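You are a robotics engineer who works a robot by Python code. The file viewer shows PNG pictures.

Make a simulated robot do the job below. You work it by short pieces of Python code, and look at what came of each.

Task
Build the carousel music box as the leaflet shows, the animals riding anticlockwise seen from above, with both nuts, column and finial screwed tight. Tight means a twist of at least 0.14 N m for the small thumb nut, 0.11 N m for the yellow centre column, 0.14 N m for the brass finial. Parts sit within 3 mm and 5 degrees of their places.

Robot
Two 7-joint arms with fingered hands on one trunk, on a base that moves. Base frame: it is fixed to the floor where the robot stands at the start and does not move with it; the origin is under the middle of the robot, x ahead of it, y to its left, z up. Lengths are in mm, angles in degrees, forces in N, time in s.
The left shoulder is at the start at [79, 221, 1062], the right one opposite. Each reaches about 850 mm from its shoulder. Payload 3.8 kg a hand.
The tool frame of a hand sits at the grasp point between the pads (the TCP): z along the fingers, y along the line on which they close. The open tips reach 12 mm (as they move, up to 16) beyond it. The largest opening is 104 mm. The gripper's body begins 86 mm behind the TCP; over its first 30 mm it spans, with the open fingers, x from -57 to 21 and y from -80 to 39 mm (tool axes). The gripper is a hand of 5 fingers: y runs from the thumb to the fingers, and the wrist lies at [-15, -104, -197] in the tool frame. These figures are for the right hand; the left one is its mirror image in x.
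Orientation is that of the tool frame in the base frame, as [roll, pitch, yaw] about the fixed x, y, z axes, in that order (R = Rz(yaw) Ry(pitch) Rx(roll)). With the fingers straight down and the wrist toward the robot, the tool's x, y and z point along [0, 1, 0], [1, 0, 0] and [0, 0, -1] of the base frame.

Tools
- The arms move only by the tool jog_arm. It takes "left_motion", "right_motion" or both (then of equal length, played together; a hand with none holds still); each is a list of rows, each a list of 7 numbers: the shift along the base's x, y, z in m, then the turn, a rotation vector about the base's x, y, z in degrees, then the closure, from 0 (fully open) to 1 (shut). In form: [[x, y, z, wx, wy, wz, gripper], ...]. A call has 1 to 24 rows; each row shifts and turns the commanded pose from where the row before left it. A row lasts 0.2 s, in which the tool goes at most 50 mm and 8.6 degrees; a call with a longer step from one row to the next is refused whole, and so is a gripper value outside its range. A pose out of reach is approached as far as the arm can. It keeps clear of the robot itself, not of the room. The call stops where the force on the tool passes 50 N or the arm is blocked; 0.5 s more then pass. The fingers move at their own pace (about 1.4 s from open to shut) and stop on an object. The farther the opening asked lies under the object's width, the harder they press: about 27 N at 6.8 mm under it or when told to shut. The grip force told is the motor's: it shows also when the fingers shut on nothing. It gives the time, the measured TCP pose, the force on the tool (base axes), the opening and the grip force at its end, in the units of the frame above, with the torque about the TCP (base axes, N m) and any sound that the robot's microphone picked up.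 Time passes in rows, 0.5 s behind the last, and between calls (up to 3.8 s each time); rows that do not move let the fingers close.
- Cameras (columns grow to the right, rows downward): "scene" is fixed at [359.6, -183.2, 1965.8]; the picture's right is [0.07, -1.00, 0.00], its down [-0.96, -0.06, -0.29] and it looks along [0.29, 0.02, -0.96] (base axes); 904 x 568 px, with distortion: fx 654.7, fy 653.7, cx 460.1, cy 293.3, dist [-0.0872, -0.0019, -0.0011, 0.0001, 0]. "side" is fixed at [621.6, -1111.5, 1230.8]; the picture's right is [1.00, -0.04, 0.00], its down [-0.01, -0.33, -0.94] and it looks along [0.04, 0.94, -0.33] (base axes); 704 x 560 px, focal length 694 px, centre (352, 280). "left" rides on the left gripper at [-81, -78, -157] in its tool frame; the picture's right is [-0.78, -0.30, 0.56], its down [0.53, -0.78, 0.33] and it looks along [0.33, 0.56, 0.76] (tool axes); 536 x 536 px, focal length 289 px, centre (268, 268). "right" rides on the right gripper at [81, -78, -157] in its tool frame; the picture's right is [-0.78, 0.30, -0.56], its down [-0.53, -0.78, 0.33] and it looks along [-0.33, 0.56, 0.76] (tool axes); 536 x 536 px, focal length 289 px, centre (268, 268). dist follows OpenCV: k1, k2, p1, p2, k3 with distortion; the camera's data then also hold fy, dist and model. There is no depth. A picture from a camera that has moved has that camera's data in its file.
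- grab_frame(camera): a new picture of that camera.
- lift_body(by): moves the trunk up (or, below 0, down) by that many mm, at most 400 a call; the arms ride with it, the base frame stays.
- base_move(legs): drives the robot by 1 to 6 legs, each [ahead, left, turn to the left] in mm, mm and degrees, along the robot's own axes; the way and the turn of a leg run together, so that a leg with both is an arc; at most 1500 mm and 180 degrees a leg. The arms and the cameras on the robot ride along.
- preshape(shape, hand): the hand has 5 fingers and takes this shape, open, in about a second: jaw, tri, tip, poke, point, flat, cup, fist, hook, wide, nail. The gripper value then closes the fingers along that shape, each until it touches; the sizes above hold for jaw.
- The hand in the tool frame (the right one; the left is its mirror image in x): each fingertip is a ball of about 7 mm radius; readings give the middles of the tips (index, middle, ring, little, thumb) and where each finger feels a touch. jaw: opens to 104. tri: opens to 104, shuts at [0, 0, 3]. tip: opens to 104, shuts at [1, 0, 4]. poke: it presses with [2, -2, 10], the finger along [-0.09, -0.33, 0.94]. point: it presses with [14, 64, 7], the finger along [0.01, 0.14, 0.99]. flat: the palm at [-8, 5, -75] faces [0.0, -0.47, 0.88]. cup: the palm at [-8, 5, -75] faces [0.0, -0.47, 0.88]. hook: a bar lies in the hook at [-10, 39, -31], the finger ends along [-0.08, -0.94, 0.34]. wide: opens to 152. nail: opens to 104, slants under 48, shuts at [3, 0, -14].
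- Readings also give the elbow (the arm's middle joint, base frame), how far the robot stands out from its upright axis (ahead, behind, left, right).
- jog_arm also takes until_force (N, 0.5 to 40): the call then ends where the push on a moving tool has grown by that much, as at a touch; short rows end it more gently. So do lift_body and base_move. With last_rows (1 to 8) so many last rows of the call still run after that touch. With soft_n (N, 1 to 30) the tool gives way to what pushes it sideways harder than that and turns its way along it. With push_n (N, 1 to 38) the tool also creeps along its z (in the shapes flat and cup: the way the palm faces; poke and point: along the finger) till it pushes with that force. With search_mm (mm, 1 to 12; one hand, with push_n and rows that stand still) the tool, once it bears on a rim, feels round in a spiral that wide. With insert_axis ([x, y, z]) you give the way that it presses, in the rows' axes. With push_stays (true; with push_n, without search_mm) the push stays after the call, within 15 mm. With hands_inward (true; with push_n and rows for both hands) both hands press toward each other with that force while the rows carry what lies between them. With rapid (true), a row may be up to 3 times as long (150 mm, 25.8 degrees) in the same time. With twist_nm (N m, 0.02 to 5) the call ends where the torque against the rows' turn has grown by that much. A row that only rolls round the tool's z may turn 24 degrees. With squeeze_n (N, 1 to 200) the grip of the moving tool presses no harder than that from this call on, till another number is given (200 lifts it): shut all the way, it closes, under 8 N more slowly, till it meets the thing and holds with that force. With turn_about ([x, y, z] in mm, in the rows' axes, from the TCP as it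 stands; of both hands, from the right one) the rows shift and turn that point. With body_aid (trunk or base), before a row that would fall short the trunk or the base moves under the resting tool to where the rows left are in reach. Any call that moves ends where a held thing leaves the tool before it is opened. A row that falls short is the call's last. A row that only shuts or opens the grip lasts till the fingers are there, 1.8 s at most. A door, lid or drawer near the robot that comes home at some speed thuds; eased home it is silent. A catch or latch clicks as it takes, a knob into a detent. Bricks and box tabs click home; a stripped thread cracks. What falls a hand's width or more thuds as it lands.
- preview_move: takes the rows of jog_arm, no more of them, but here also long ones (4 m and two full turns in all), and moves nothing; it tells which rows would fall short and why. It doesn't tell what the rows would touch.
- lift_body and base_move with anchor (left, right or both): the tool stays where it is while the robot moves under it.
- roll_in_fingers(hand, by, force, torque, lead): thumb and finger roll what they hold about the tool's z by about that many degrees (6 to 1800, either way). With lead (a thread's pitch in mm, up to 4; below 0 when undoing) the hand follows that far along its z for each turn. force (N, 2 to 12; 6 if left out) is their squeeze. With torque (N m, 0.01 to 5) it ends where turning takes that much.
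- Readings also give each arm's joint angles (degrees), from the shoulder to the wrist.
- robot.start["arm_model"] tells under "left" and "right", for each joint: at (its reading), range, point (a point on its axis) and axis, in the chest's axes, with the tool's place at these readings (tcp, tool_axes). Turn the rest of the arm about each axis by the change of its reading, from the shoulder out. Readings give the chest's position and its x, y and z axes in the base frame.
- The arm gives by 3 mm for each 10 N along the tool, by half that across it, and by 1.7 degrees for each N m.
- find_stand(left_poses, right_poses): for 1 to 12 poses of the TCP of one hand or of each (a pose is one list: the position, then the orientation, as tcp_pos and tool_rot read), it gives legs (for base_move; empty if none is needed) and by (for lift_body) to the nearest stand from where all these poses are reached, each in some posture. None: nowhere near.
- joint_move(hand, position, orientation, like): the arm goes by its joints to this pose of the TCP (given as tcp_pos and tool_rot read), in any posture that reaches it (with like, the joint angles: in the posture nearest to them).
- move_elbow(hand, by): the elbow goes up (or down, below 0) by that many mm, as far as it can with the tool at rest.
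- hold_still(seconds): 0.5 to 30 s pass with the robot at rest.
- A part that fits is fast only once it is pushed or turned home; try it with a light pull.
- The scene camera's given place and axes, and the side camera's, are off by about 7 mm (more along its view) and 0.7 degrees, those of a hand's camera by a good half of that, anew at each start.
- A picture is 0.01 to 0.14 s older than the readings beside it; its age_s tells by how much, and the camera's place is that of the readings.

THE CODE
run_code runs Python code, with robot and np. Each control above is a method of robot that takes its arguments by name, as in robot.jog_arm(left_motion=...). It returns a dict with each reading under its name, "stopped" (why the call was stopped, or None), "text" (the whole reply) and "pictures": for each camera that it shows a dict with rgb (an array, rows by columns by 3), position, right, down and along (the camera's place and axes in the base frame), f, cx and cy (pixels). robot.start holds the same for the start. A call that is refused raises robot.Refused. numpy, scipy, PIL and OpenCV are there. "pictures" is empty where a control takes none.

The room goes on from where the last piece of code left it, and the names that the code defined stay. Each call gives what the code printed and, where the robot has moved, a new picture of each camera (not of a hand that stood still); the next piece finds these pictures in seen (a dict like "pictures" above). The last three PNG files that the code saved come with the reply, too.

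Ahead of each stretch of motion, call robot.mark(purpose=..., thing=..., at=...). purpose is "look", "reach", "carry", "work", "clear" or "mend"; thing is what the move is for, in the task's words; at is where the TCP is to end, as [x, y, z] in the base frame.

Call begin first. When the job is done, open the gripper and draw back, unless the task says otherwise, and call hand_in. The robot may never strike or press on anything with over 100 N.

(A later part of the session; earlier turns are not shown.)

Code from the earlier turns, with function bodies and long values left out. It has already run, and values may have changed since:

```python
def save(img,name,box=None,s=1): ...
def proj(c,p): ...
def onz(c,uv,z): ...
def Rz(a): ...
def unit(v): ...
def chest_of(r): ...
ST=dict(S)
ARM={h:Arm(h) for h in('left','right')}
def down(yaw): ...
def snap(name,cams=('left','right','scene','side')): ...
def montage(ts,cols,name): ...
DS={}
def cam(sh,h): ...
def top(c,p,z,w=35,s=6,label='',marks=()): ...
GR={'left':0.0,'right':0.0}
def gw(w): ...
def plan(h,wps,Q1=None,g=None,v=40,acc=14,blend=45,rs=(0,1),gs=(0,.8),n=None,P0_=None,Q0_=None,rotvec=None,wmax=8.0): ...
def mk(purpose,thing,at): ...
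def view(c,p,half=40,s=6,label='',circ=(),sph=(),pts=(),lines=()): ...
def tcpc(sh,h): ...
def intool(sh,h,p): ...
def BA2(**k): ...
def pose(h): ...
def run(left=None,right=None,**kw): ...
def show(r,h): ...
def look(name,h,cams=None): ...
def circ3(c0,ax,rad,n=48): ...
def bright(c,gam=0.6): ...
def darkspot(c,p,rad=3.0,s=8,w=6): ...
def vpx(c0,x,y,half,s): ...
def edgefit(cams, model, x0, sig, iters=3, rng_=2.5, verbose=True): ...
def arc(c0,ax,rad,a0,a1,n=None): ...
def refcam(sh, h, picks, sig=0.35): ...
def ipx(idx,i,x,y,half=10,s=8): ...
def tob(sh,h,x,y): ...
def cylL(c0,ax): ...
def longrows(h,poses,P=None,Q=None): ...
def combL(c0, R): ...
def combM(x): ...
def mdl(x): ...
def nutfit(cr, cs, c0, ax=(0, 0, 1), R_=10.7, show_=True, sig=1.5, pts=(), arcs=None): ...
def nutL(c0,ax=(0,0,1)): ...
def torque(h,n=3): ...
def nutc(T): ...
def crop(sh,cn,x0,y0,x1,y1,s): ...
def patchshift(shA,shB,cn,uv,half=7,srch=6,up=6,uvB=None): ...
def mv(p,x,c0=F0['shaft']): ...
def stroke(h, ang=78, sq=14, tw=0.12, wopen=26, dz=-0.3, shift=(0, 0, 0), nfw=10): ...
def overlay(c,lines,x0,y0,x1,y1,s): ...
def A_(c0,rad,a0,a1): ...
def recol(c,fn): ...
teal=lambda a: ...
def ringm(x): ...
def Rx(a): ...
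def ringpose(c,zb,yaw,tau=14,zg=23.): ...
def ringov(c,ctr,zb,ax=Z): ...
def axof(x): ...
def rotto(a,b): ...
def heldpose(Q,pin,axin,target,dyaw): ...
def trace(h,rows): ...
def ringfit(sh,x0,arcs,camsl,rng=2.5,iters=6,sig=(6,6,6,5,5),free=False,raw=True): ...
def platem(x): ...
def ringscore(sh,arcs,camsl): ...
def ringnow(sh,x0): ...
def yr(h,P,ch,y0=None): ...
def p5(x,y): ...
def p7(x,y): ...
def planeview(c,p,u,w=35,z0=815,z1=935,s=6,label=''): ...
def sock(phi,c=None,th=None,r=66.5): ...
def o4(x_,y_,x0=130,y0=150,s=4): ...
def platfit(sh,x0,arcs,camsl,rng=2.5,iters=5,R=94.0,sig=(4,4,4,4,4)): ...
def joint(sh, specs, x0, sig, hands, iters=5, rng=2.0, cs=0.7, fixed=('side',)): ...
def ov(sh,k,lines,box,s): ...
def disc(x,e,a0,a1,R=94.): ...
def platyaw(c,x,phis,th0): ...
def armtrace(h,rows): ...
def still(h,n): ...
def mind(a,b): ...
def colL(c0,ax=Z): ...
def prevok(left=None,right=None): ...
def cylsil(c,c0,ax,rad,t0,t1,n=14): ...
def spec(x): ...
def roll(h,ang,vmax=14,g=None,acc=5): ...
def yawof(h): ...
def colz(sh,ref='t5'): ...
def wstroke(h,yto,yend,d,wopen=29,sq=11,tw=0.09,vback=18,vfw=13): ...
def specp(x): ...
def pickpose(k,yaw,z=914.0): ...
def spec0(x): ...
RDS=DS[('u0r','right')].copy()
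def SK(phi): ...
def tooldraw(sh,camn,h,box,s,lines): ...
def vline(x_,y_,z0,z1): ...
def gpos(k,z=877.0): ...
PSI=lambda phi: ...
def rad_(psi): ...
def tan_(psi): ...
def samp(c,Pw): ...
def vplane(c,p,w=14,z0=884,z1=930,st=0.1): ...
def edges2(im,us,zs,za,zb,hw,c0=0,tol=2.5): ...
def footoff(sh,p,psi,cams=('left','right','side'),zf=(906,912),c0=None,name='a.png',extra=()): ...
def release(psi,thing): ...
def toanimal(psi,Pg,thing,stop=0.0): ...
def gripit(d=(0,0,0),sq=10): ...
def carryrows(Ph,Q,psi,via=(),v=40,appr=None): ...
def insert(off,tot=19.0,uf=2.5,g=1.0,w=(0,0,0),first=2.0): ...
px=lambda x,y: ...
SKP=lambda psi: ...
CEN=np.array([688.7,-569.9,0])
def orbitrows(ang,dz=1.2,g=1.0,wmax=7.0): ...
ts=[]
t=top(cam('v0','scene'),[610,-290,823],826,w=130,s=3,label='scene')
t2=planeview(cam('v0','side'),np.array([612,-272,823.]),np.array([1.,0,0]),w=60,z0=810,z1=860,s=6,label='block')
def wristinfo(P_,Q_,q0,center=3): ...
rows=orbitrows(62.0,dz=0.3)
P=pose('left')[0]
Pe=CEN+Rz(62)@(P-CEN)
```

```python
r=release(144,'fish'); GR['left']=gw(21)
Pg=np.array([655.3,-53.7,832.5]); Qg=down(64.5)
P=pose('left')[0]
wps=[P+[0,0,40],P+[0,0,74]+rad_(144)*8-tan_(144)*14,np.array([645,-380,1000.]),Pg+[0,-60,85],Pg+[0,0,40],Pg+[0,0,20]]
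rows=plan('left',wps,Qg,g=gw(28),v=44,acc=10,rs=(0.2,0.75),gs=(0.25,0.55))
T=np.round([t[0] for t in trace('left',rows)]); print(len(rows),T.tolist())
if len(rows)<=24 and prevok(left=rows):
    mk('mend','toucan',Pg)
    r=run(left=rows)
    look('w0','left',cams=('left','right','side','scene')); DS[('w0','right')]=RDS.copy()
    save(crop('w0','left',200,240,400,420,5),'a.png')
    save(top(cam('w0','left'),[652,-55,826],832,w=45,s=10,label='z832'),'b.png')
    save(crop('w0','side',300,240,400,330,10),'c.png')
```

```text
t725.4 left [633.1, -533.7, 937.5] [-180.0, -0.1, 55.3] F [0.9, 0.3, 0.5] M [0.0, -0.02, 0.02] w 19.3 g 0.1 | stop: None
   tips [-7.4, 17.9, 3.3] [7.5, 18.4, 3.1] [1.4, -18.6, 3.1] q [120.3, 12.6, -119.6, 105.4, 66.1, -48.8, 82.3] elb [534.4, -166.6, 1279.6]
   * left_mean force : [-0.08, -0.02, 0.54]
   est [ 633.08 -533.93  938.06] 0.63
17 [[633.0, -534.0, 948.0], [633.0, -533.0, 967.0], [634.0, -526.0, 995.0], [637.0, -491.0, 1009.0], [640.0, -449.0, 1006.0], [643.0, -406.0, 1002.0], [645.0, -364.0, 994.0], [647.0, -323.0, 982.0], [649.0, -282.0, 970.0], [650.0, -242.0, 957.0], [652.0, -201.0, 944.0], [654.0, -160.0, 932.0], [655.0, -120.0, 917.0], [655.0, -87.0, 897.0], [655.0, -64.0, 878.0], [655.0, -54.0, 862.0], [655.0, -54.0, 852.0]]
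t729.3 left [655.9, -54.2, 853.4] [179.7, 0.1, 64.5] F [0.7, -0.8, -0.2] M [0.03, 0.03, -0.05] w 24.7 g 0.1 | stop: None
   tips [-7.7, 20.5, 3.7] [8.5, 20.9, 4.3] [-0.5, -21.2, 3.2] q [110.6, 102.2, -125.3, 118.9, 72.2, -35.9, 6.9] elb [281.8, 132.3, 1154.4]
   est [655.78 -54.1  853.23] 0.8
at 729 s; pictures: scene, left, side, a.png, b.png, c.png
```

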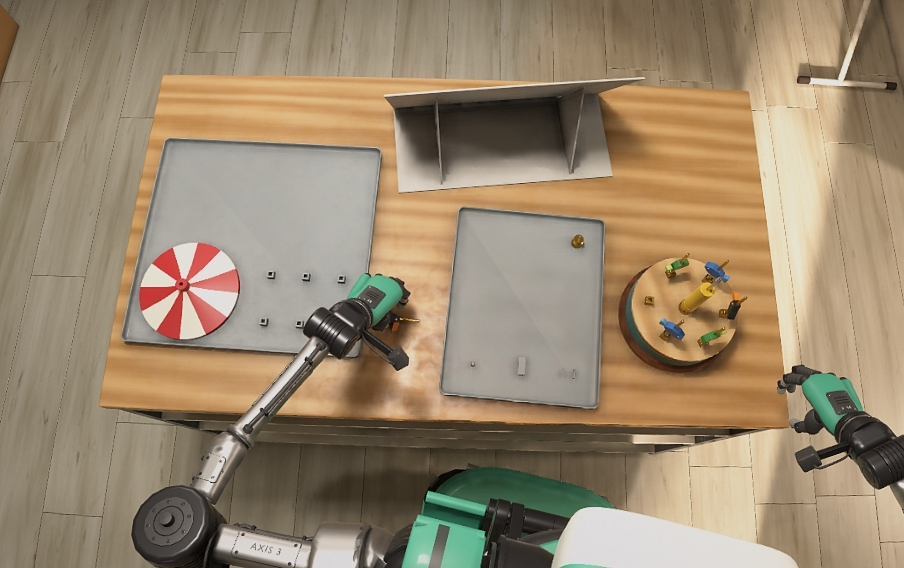

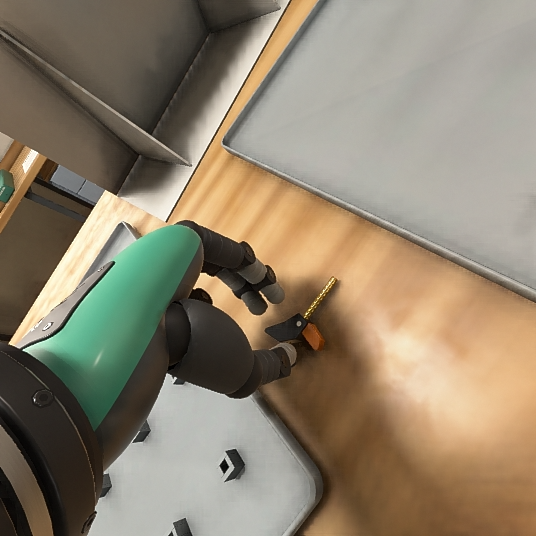

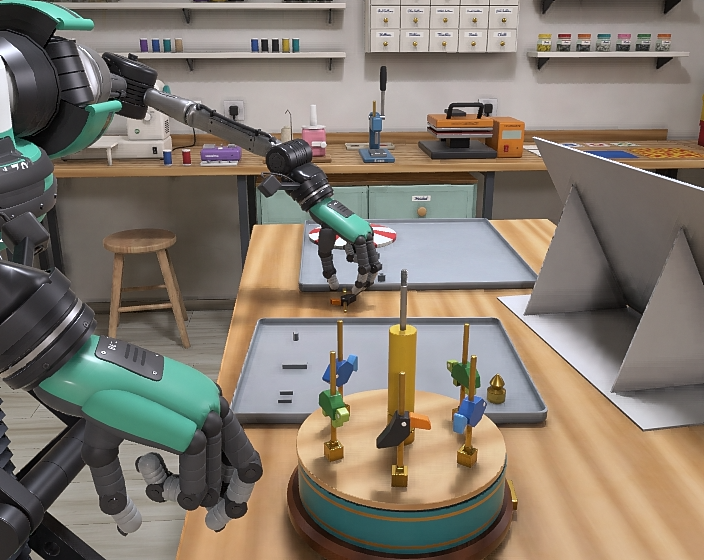

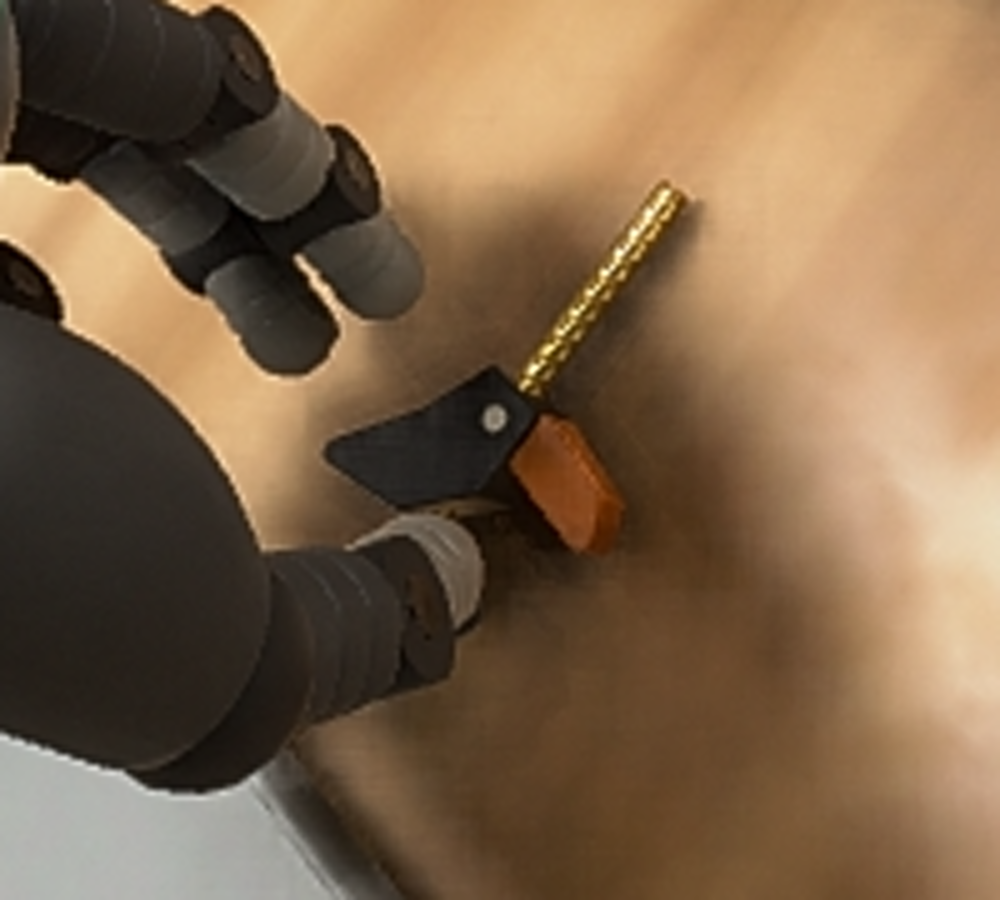

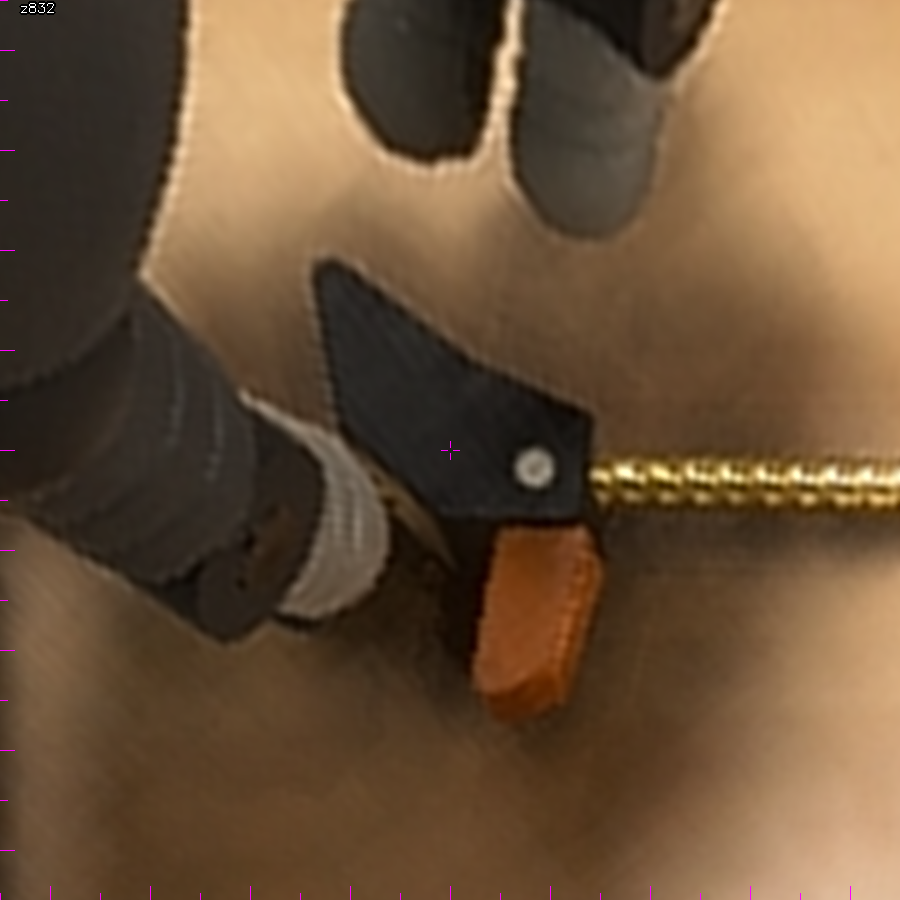

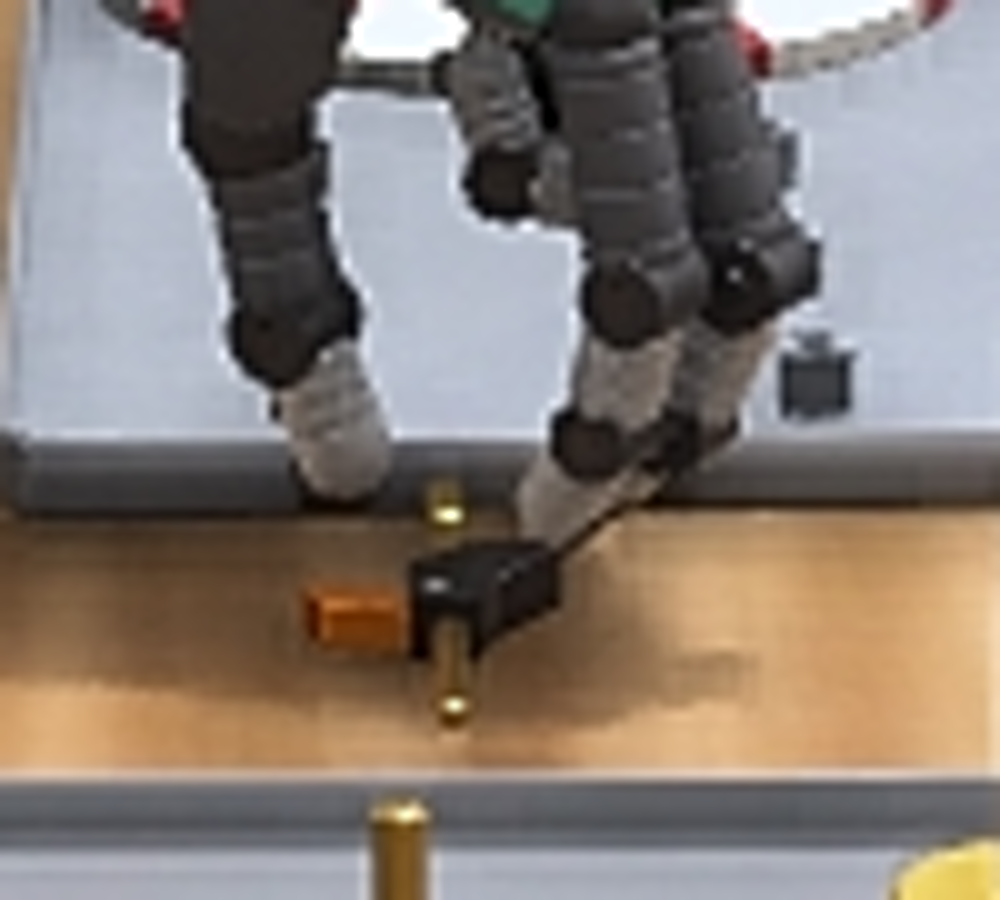

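```python
P=pose('left')[0]; d=np.array([655.4,-53.7])-P[:2]
rows=[[d[0]/3000,d[1]/3000,-0.005,0,0,0,gw(26)]]*3+[[0,0,-0.002,0,0,0,gw(26)]]+[[0,0,-0.001,0,0,0,gw(26)]]*7
r=run(left=rows,until_force=2.5); GR['left']=gw(26)
look('w1','left',cams=('left','side'))
save(crop('w1','left',200,240,400,420,5),'a.png')
save(top(cam('w1','left'),[652,-55,826],832,w=45,s=10,label='z832'),'b.png')
save(crop('w1','side',300,240,400,330,10),'c.png')
```

```text
t731.8 left [655.5, -53.3, 832.6] [179.7, 0.1, 64.5] F [-0.5, -0.1, 0.7] M [0.01, -0.03, 0.03] w 26.2 g 0.0 | stop: stopped in row 10 (left hand): the force on the tool changed by as much as was asked; the commanded pose now lies on the row's line, as far along as the tool got
   tips [-8.3, 19.9, 4.5] [7.6, 19.8, 3.6] [0.2, -20.3, 2.4] q [102.6, 99.8, -121.6, 117.4, 70.7, -31.1, 9.1] elb [291.3, 133.0, 1159.4]
   est [655.5 -53.3 832.6] 0.89
at 732 s; pictures: scene, left, side, a.png, b.png, c.png
```

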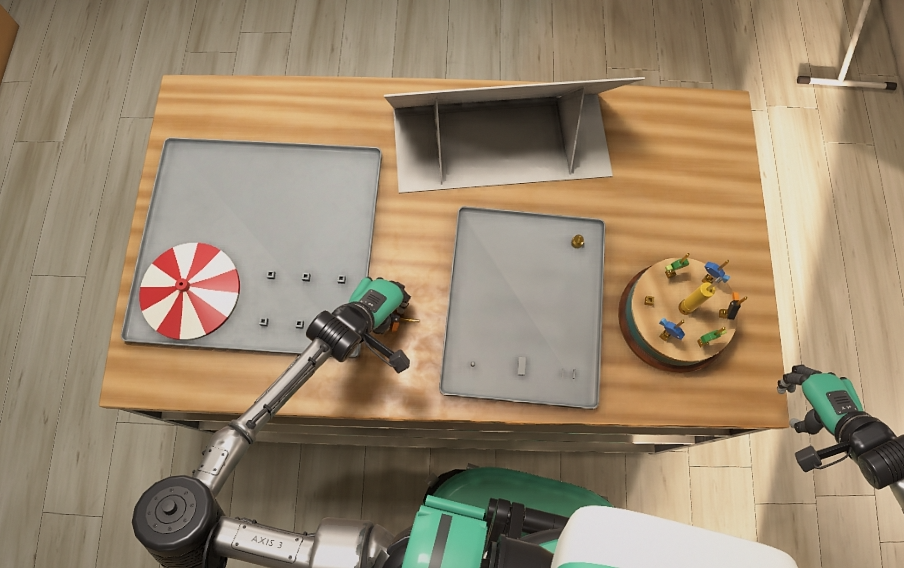

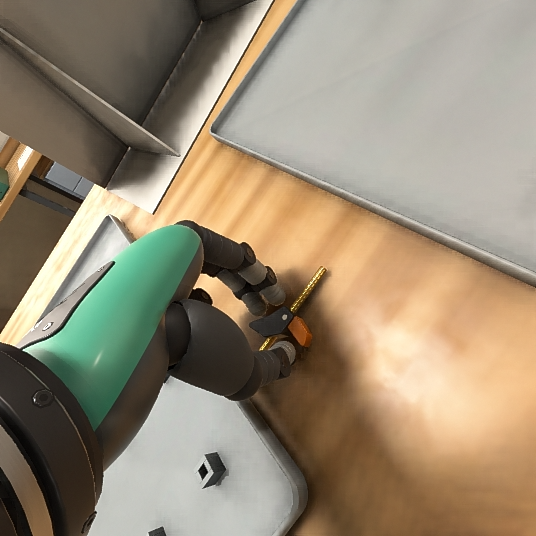

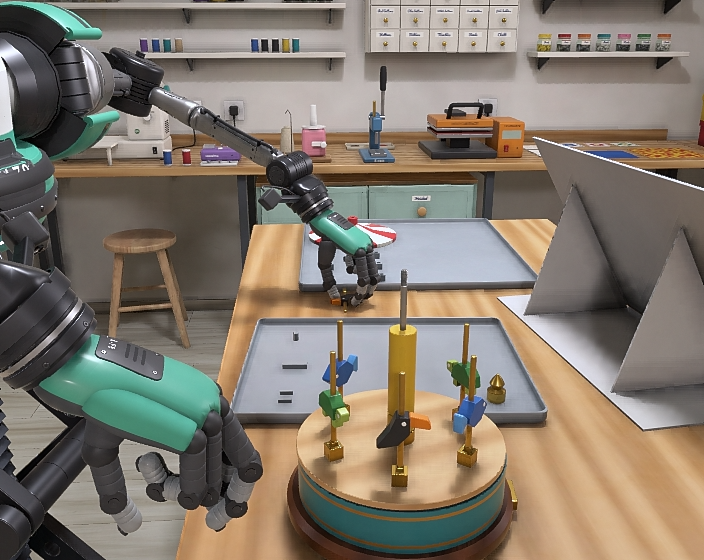

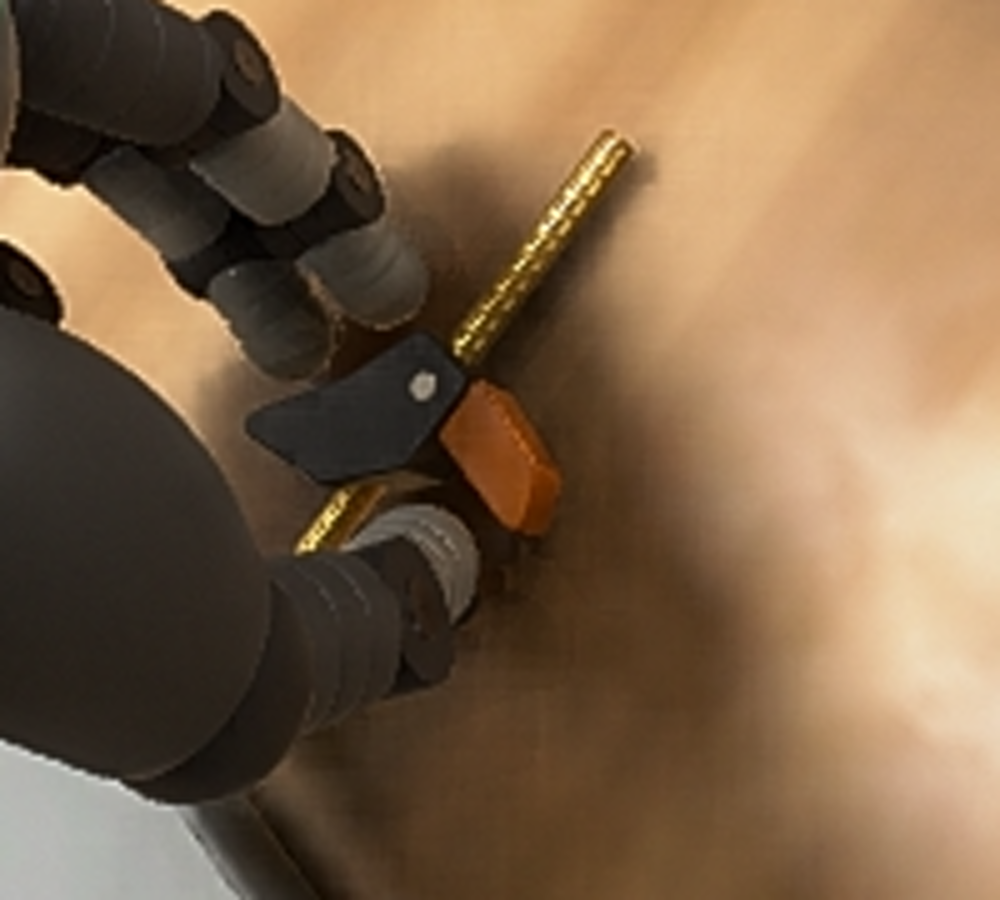

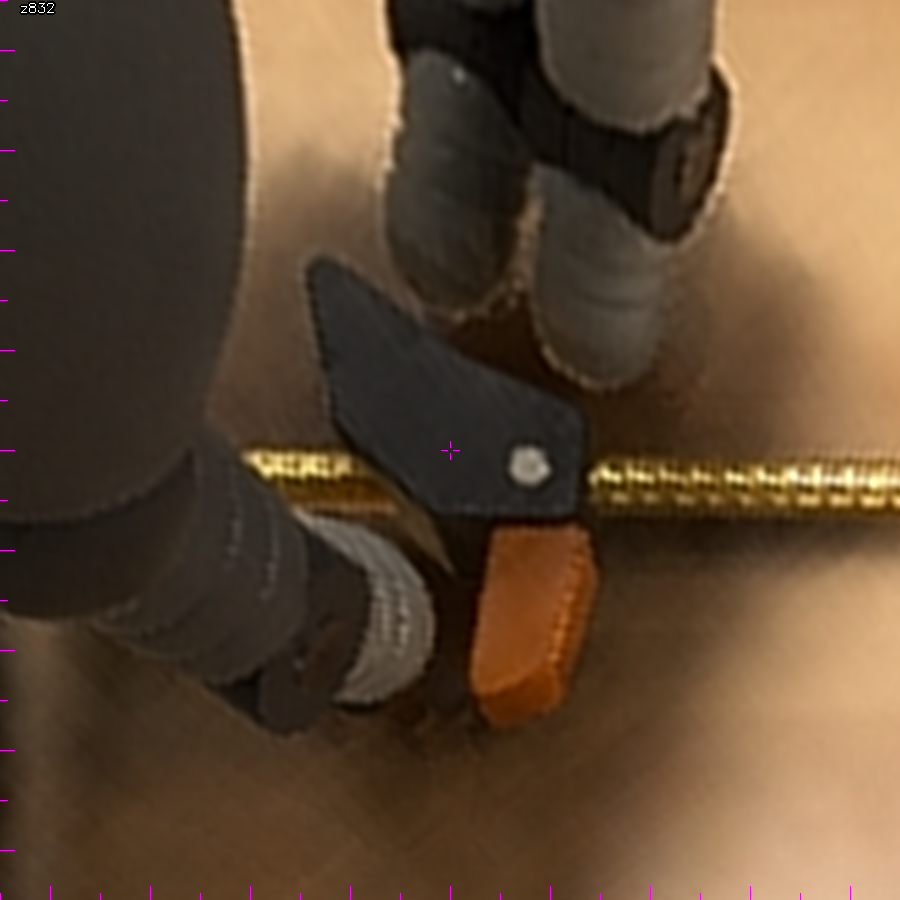

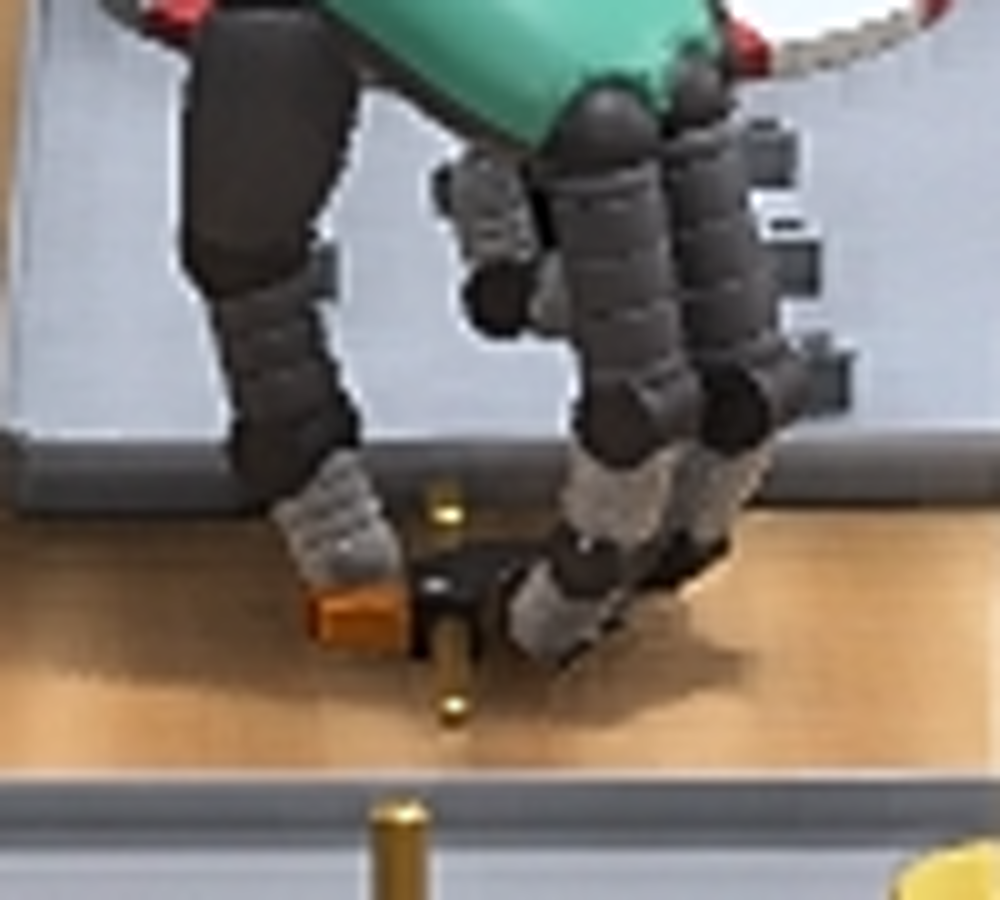

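```python
r=run(left=[[0,0,0,0,0,0,1.0]],squeeze_n=8); GR['left']=1.0
look('w2','left',cams=('left','side'))
save(crop('w2','left',200,240,400,420,5),'a.png')
save(top(cam('w2','left'),[652,-55,826],832,w=45,s=10,label='z832'),'b.png')
save(crop('w2','side',300,240,400,330,10),'c.png')
```

```text
t733.3 left [655.4, -53.2, 832.9] [179.7, 0.1, 64.5] F [-0.3, -0.2, 0.6] M [0.01, 0.0, 0.02] w 10.1 g 8.0 | stop: None
   tips [-8.4, 10.5, 4.1] [8.9, 10.8, 4.5] [-0.1, -15.8, 3.1] q [102.7, 99.8, -121.6, 117.4, 70.7, -31.1, 9.1] elb [291.3, 133.0, 1159.4]
   * left_mean force : [-0.16, 0.01, 1.39]
   * left_touch : [[-8.2, 6.0, 4.1], [9.6, 6.8, 3.8], None, None, [-0.8, -11.8, 3.5]]
   est [655.77 -53.52 832.39] 0.63
at 733 s; pictures: scene, left, side, a.png, b.png, c.png
```

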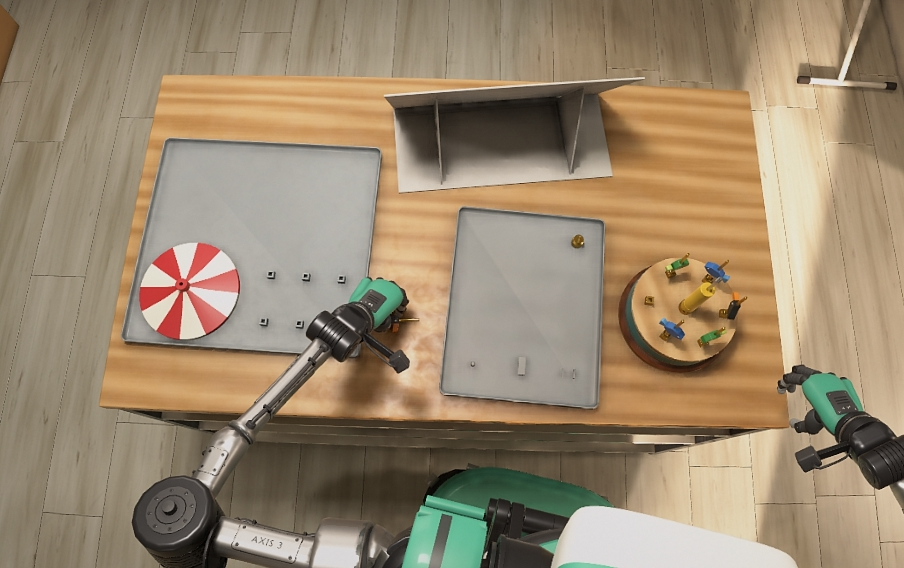

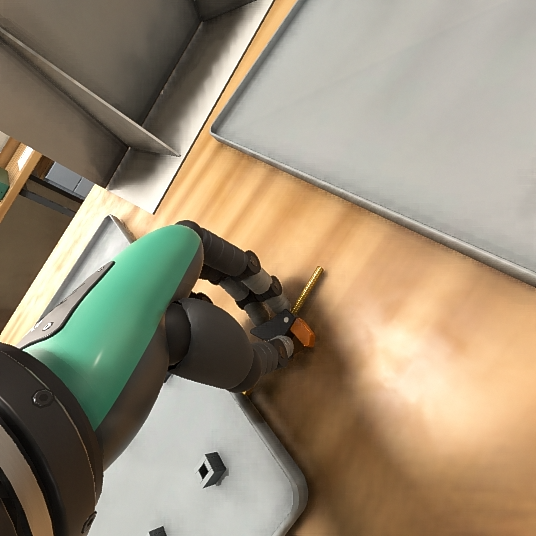

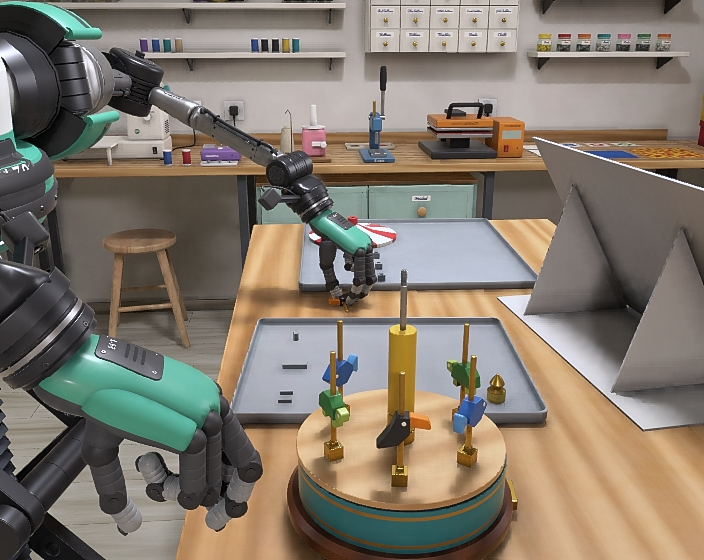

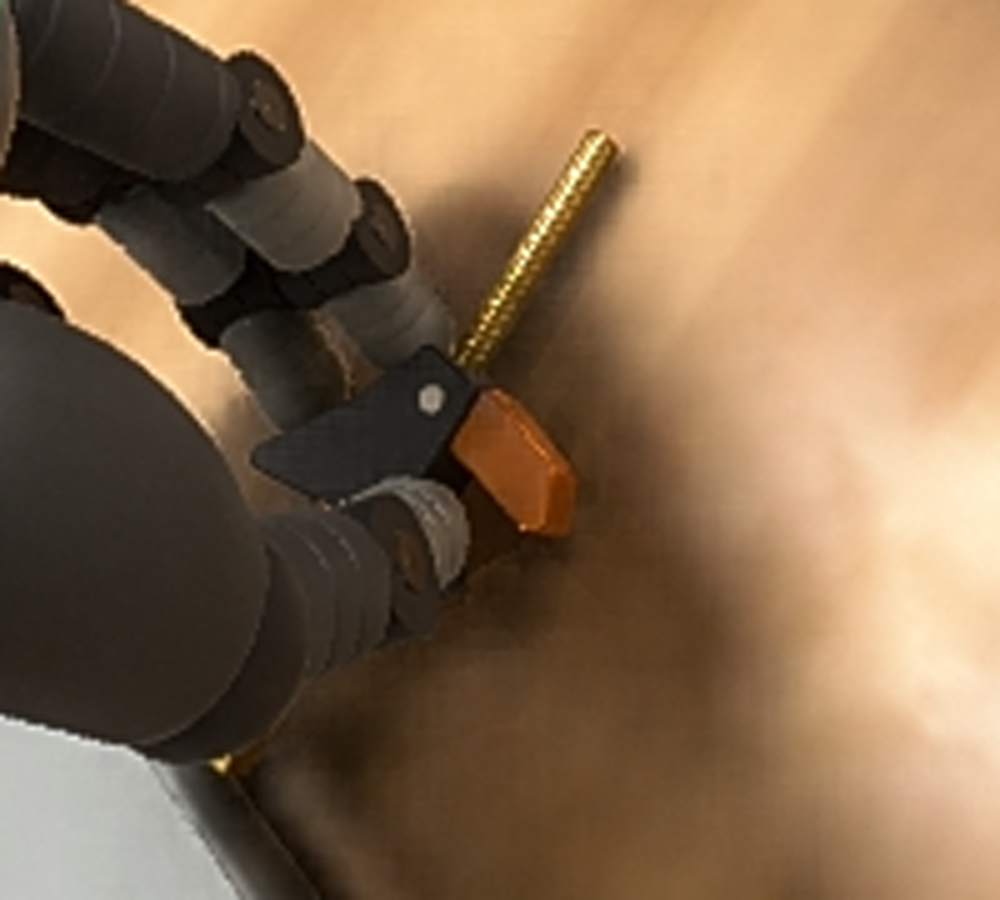

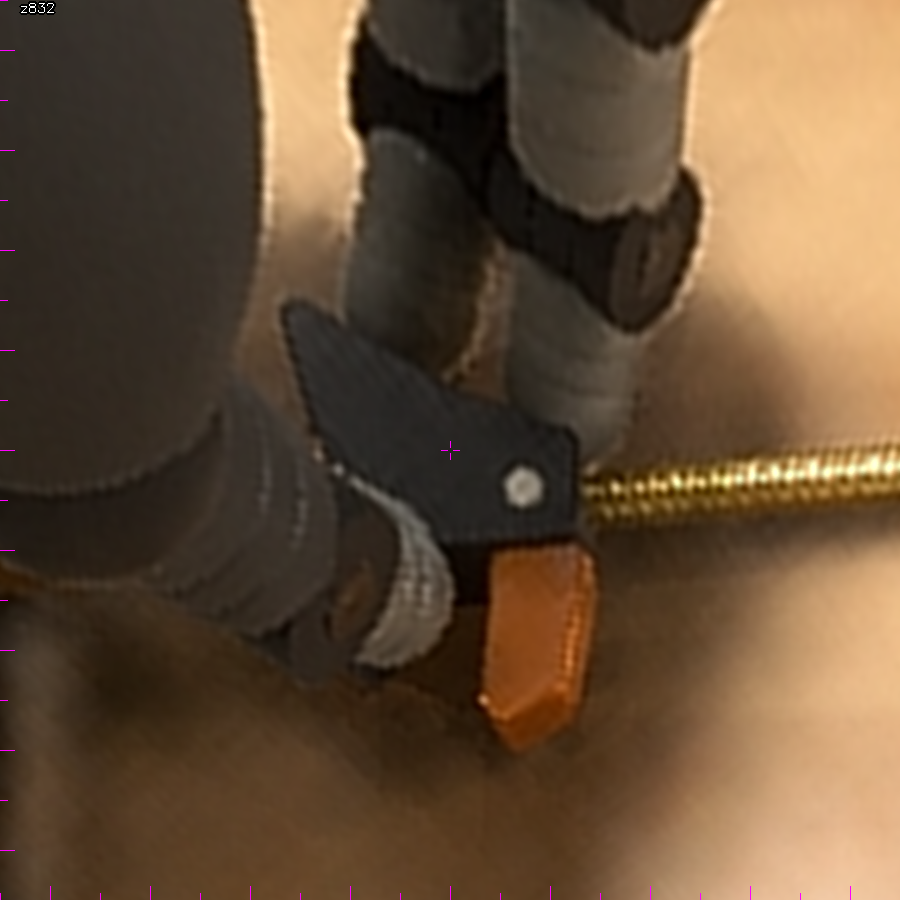

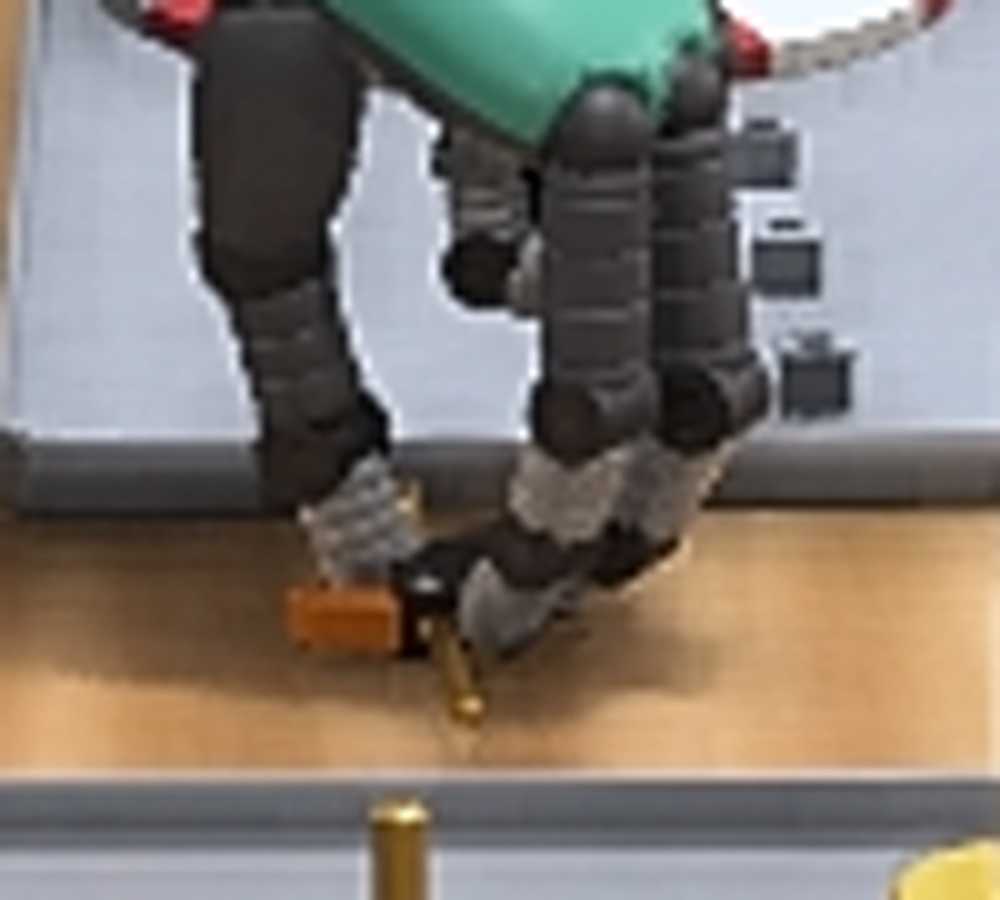

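```python
r=run(left=[[0,0,d/1000,0,0,0,1.0] for d in (1.5,3,5,7,7,4)])
look('w3','left',cams=('left','side'))
Pz=pose('left')[0][2]
save(crop('w3','left',200,240,400,420,5),'a.png')
save(top(cam('w3','left'),[652,-55,826],Pz-0.5,w=55,s=9,label='top'),'b.png')
save(crop('w3','side',300,230,400,320,10),'c.png')
```

```text
t735.0 left [655.9, -54.3, 860.0] [179.7, 0.0, 64.5] F [-0.1, 0.1, -0.3] M [0.02, 0.02, 0.02] w 10.4 g 8.0 | stop: None
   tips [-8.4, 10.5, 4.1] [8.9, 10.8, 4.5] [-0.1, -15.8, 3.1] q [103.5, 102.4, -117.3, 119.9, 73.8, -36.1, 6.8] elb [281.9, 133.6, 1161.4]
   * left_touch : [[-8.5, 6.5, 4.6], [8.7, 5.8, 4.4], None, None, [-0.7, -10.8, 2.7]]
   est [655.82 -53.8  859.93] 0.54
at 735 s; pictures: scene, left, side, a.png, b.png, c.png
```

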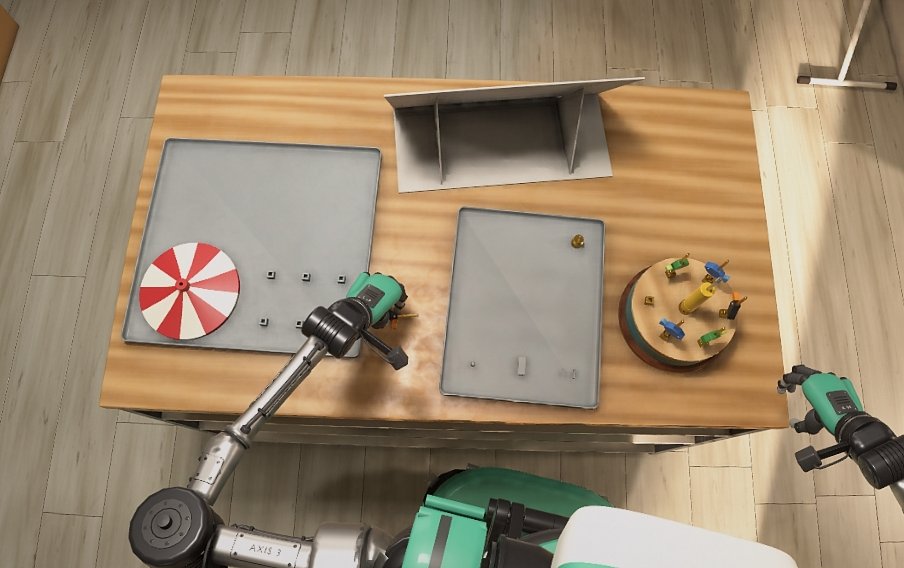

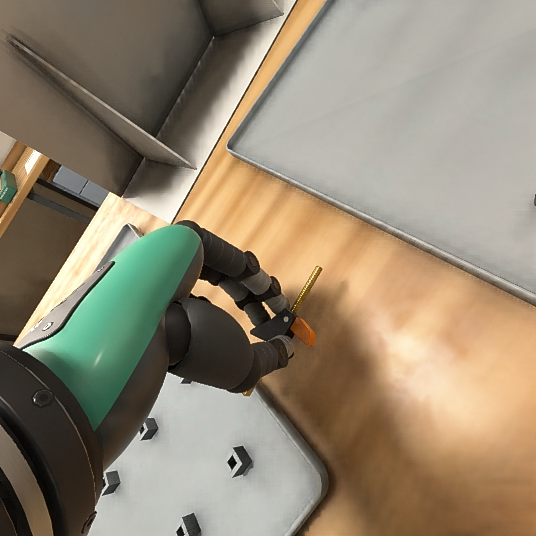

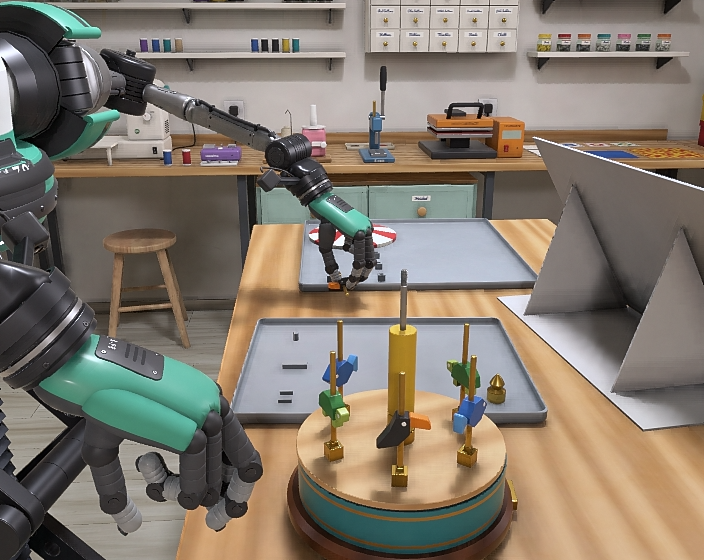

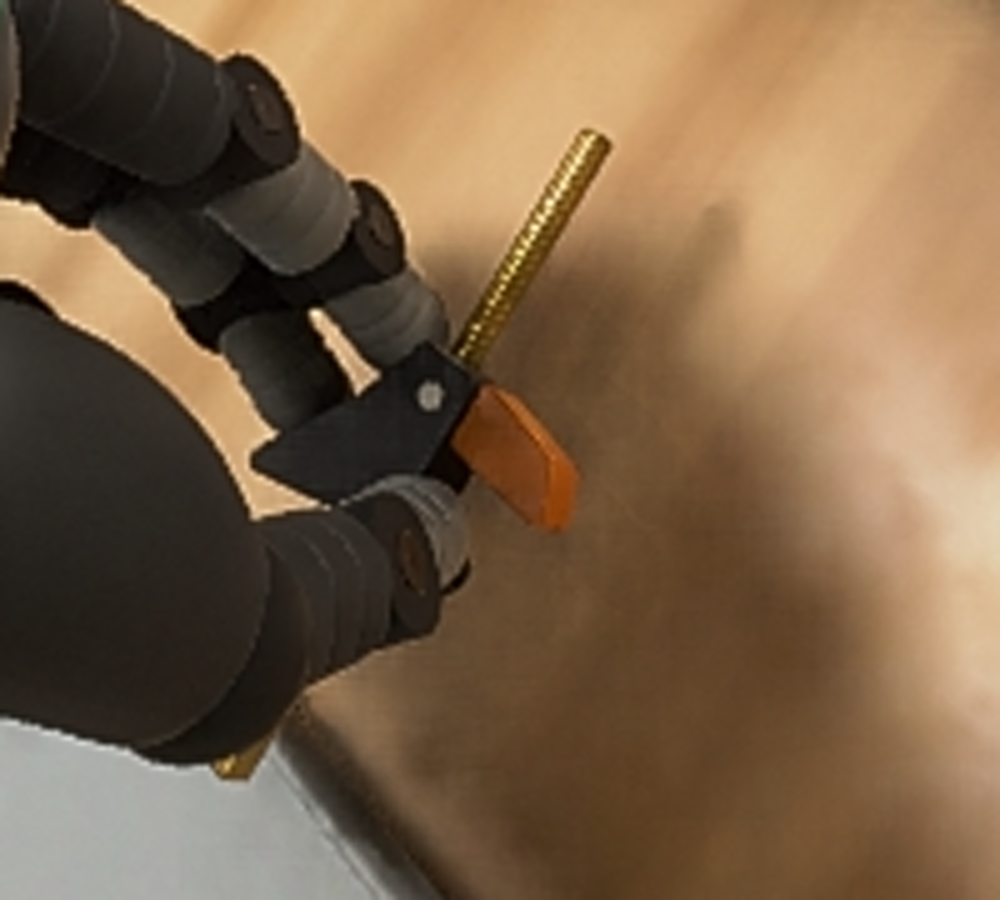

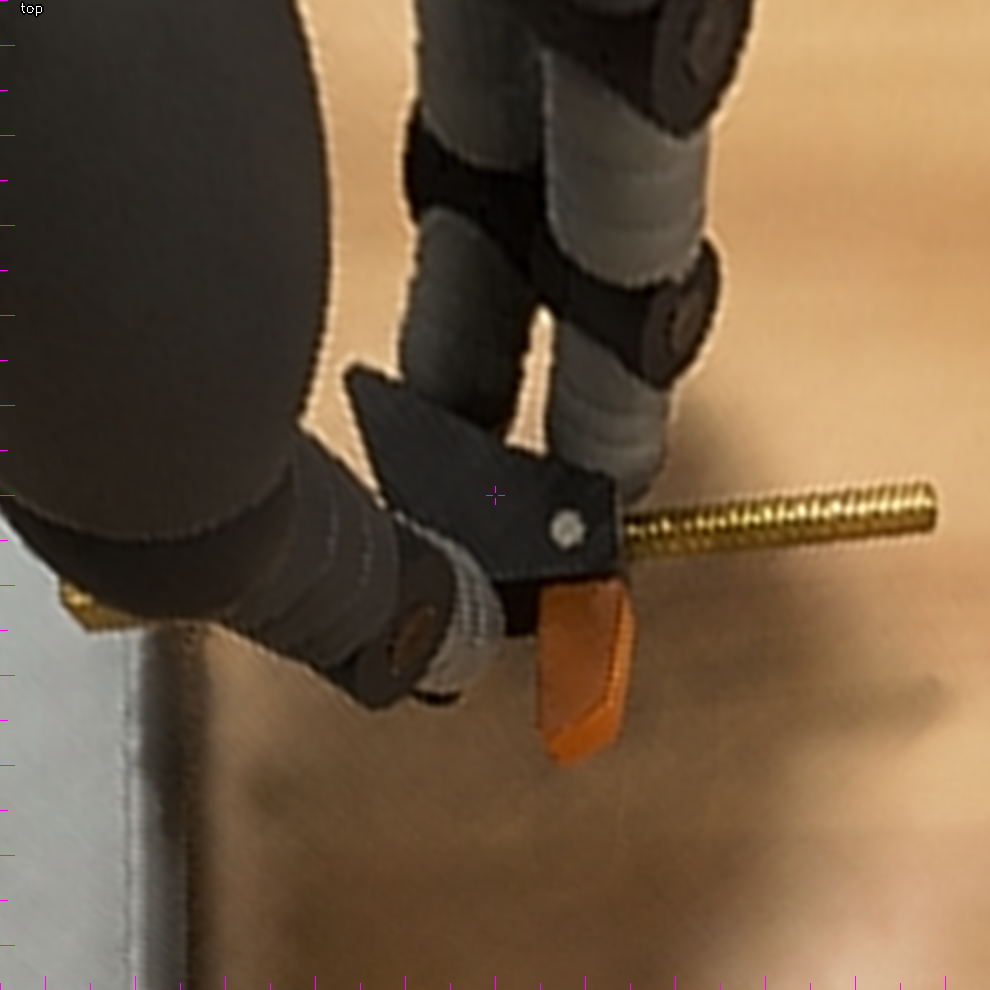

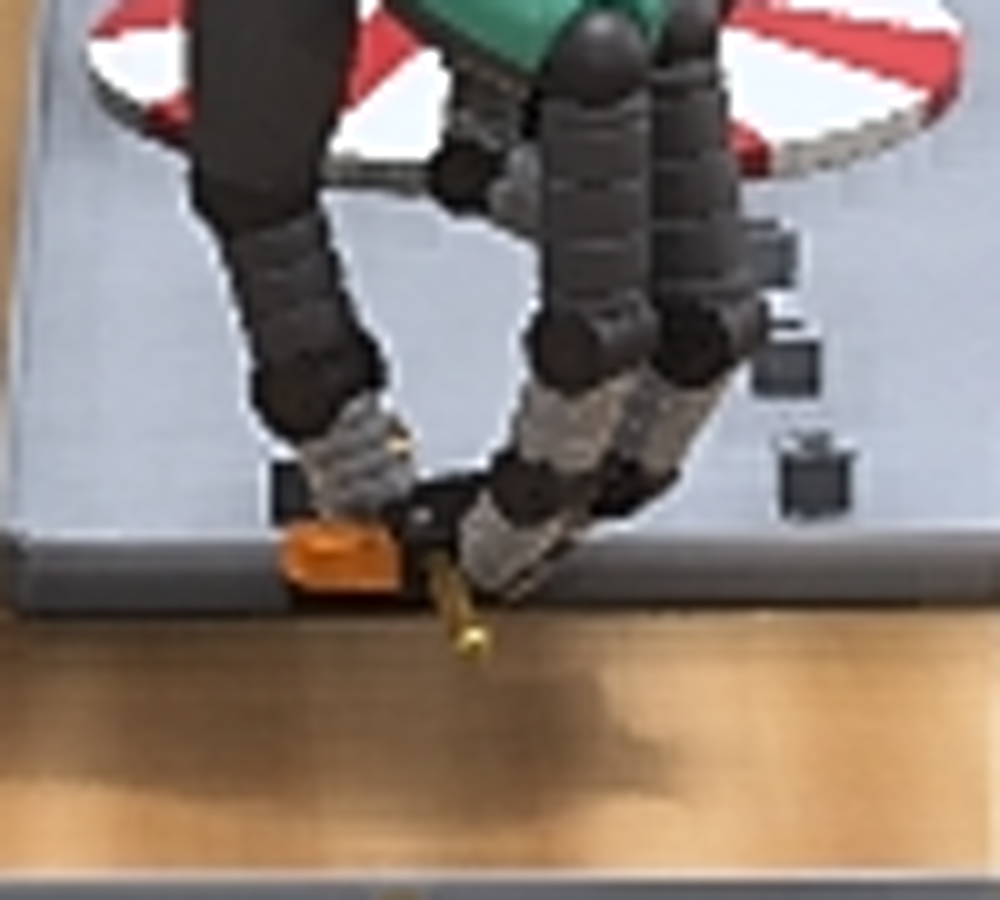

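```python
snap('w4',cams=('left','side'))
print(ST['time'])
for uv in ((311,343),(319,269),(247,393),(286,319)):
    print(uv,patchshift('w3','w4','left',uv),patchshift('w2','w3','left',uv,half=4,srch=4))
cL=cam('w4','left'); P_,Q_=tcpc('w4','left'); print(P_)
px5=lambda x,y:(200+(x+0.5)/5-0.5,240+(y+0.5)/5-0.5)
zc=P_[2]-6.4
tp=onz(cL,px5(594,138),zc); ft=onz(cL,px5(229,772),zc); mid=onz(cL,px5(468,358),zc)
print(tp,mid,ft,np.linalg.norm(tp-ft)); print([np.round(intool('w4','left',p),1) for p in (tp,mid,ft)])
cS=cam('w4','side'); print('side pred',proj(cS,tp),proj(cS,ft),' seen top',(300+(472+.5)/10-.5,230+(640+.5)/10-.5))
print('w2',proj(cam('w2','side'),onz(cam('w2','left'),px5(600,140),826.0)),(300+(467+.5)/10-.5,240+(708+.5)/10-.5))
```

```text
735.0
(311, 343) (array([0., 0.]), np.float32(0.9971472)) (array([2., 0.]), np.float32(0.35087112))
(319, 269) (array([0., 0.]), np.float32(0.9979585)) (array([-1.17, -0.67]), np.float32(0.8209917))
(247, 393) (array([0., 0.]), np.float32(0.9995899)) (array([-4.  ,  1.83]), np.float32(0.19575171))
(286, 319) (array([0., 0.]), np.float32(0.9982879)) (array([-0.17, -0.5 ]), np.float32(0.9834468))
[653.65 -54.89 861.15]
[ 653.04 -104.21  854.75] [648.88 -70.03 854.75] [641.35  -5.9  854.75] 99.00327422074868
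[array([-44.8,  20.6,   6.4]), array([-15.7,   2.2,   6.4]), array([ 38.9, -32.2,   6.3])]
side pred [346.02 292.77] [337.37 272.48]  seen top (346.75, 293.55)
w2 [346.77 309.65] (346.25, 310.35)
at 735 s; pictures: none, as the robot has not moved
```

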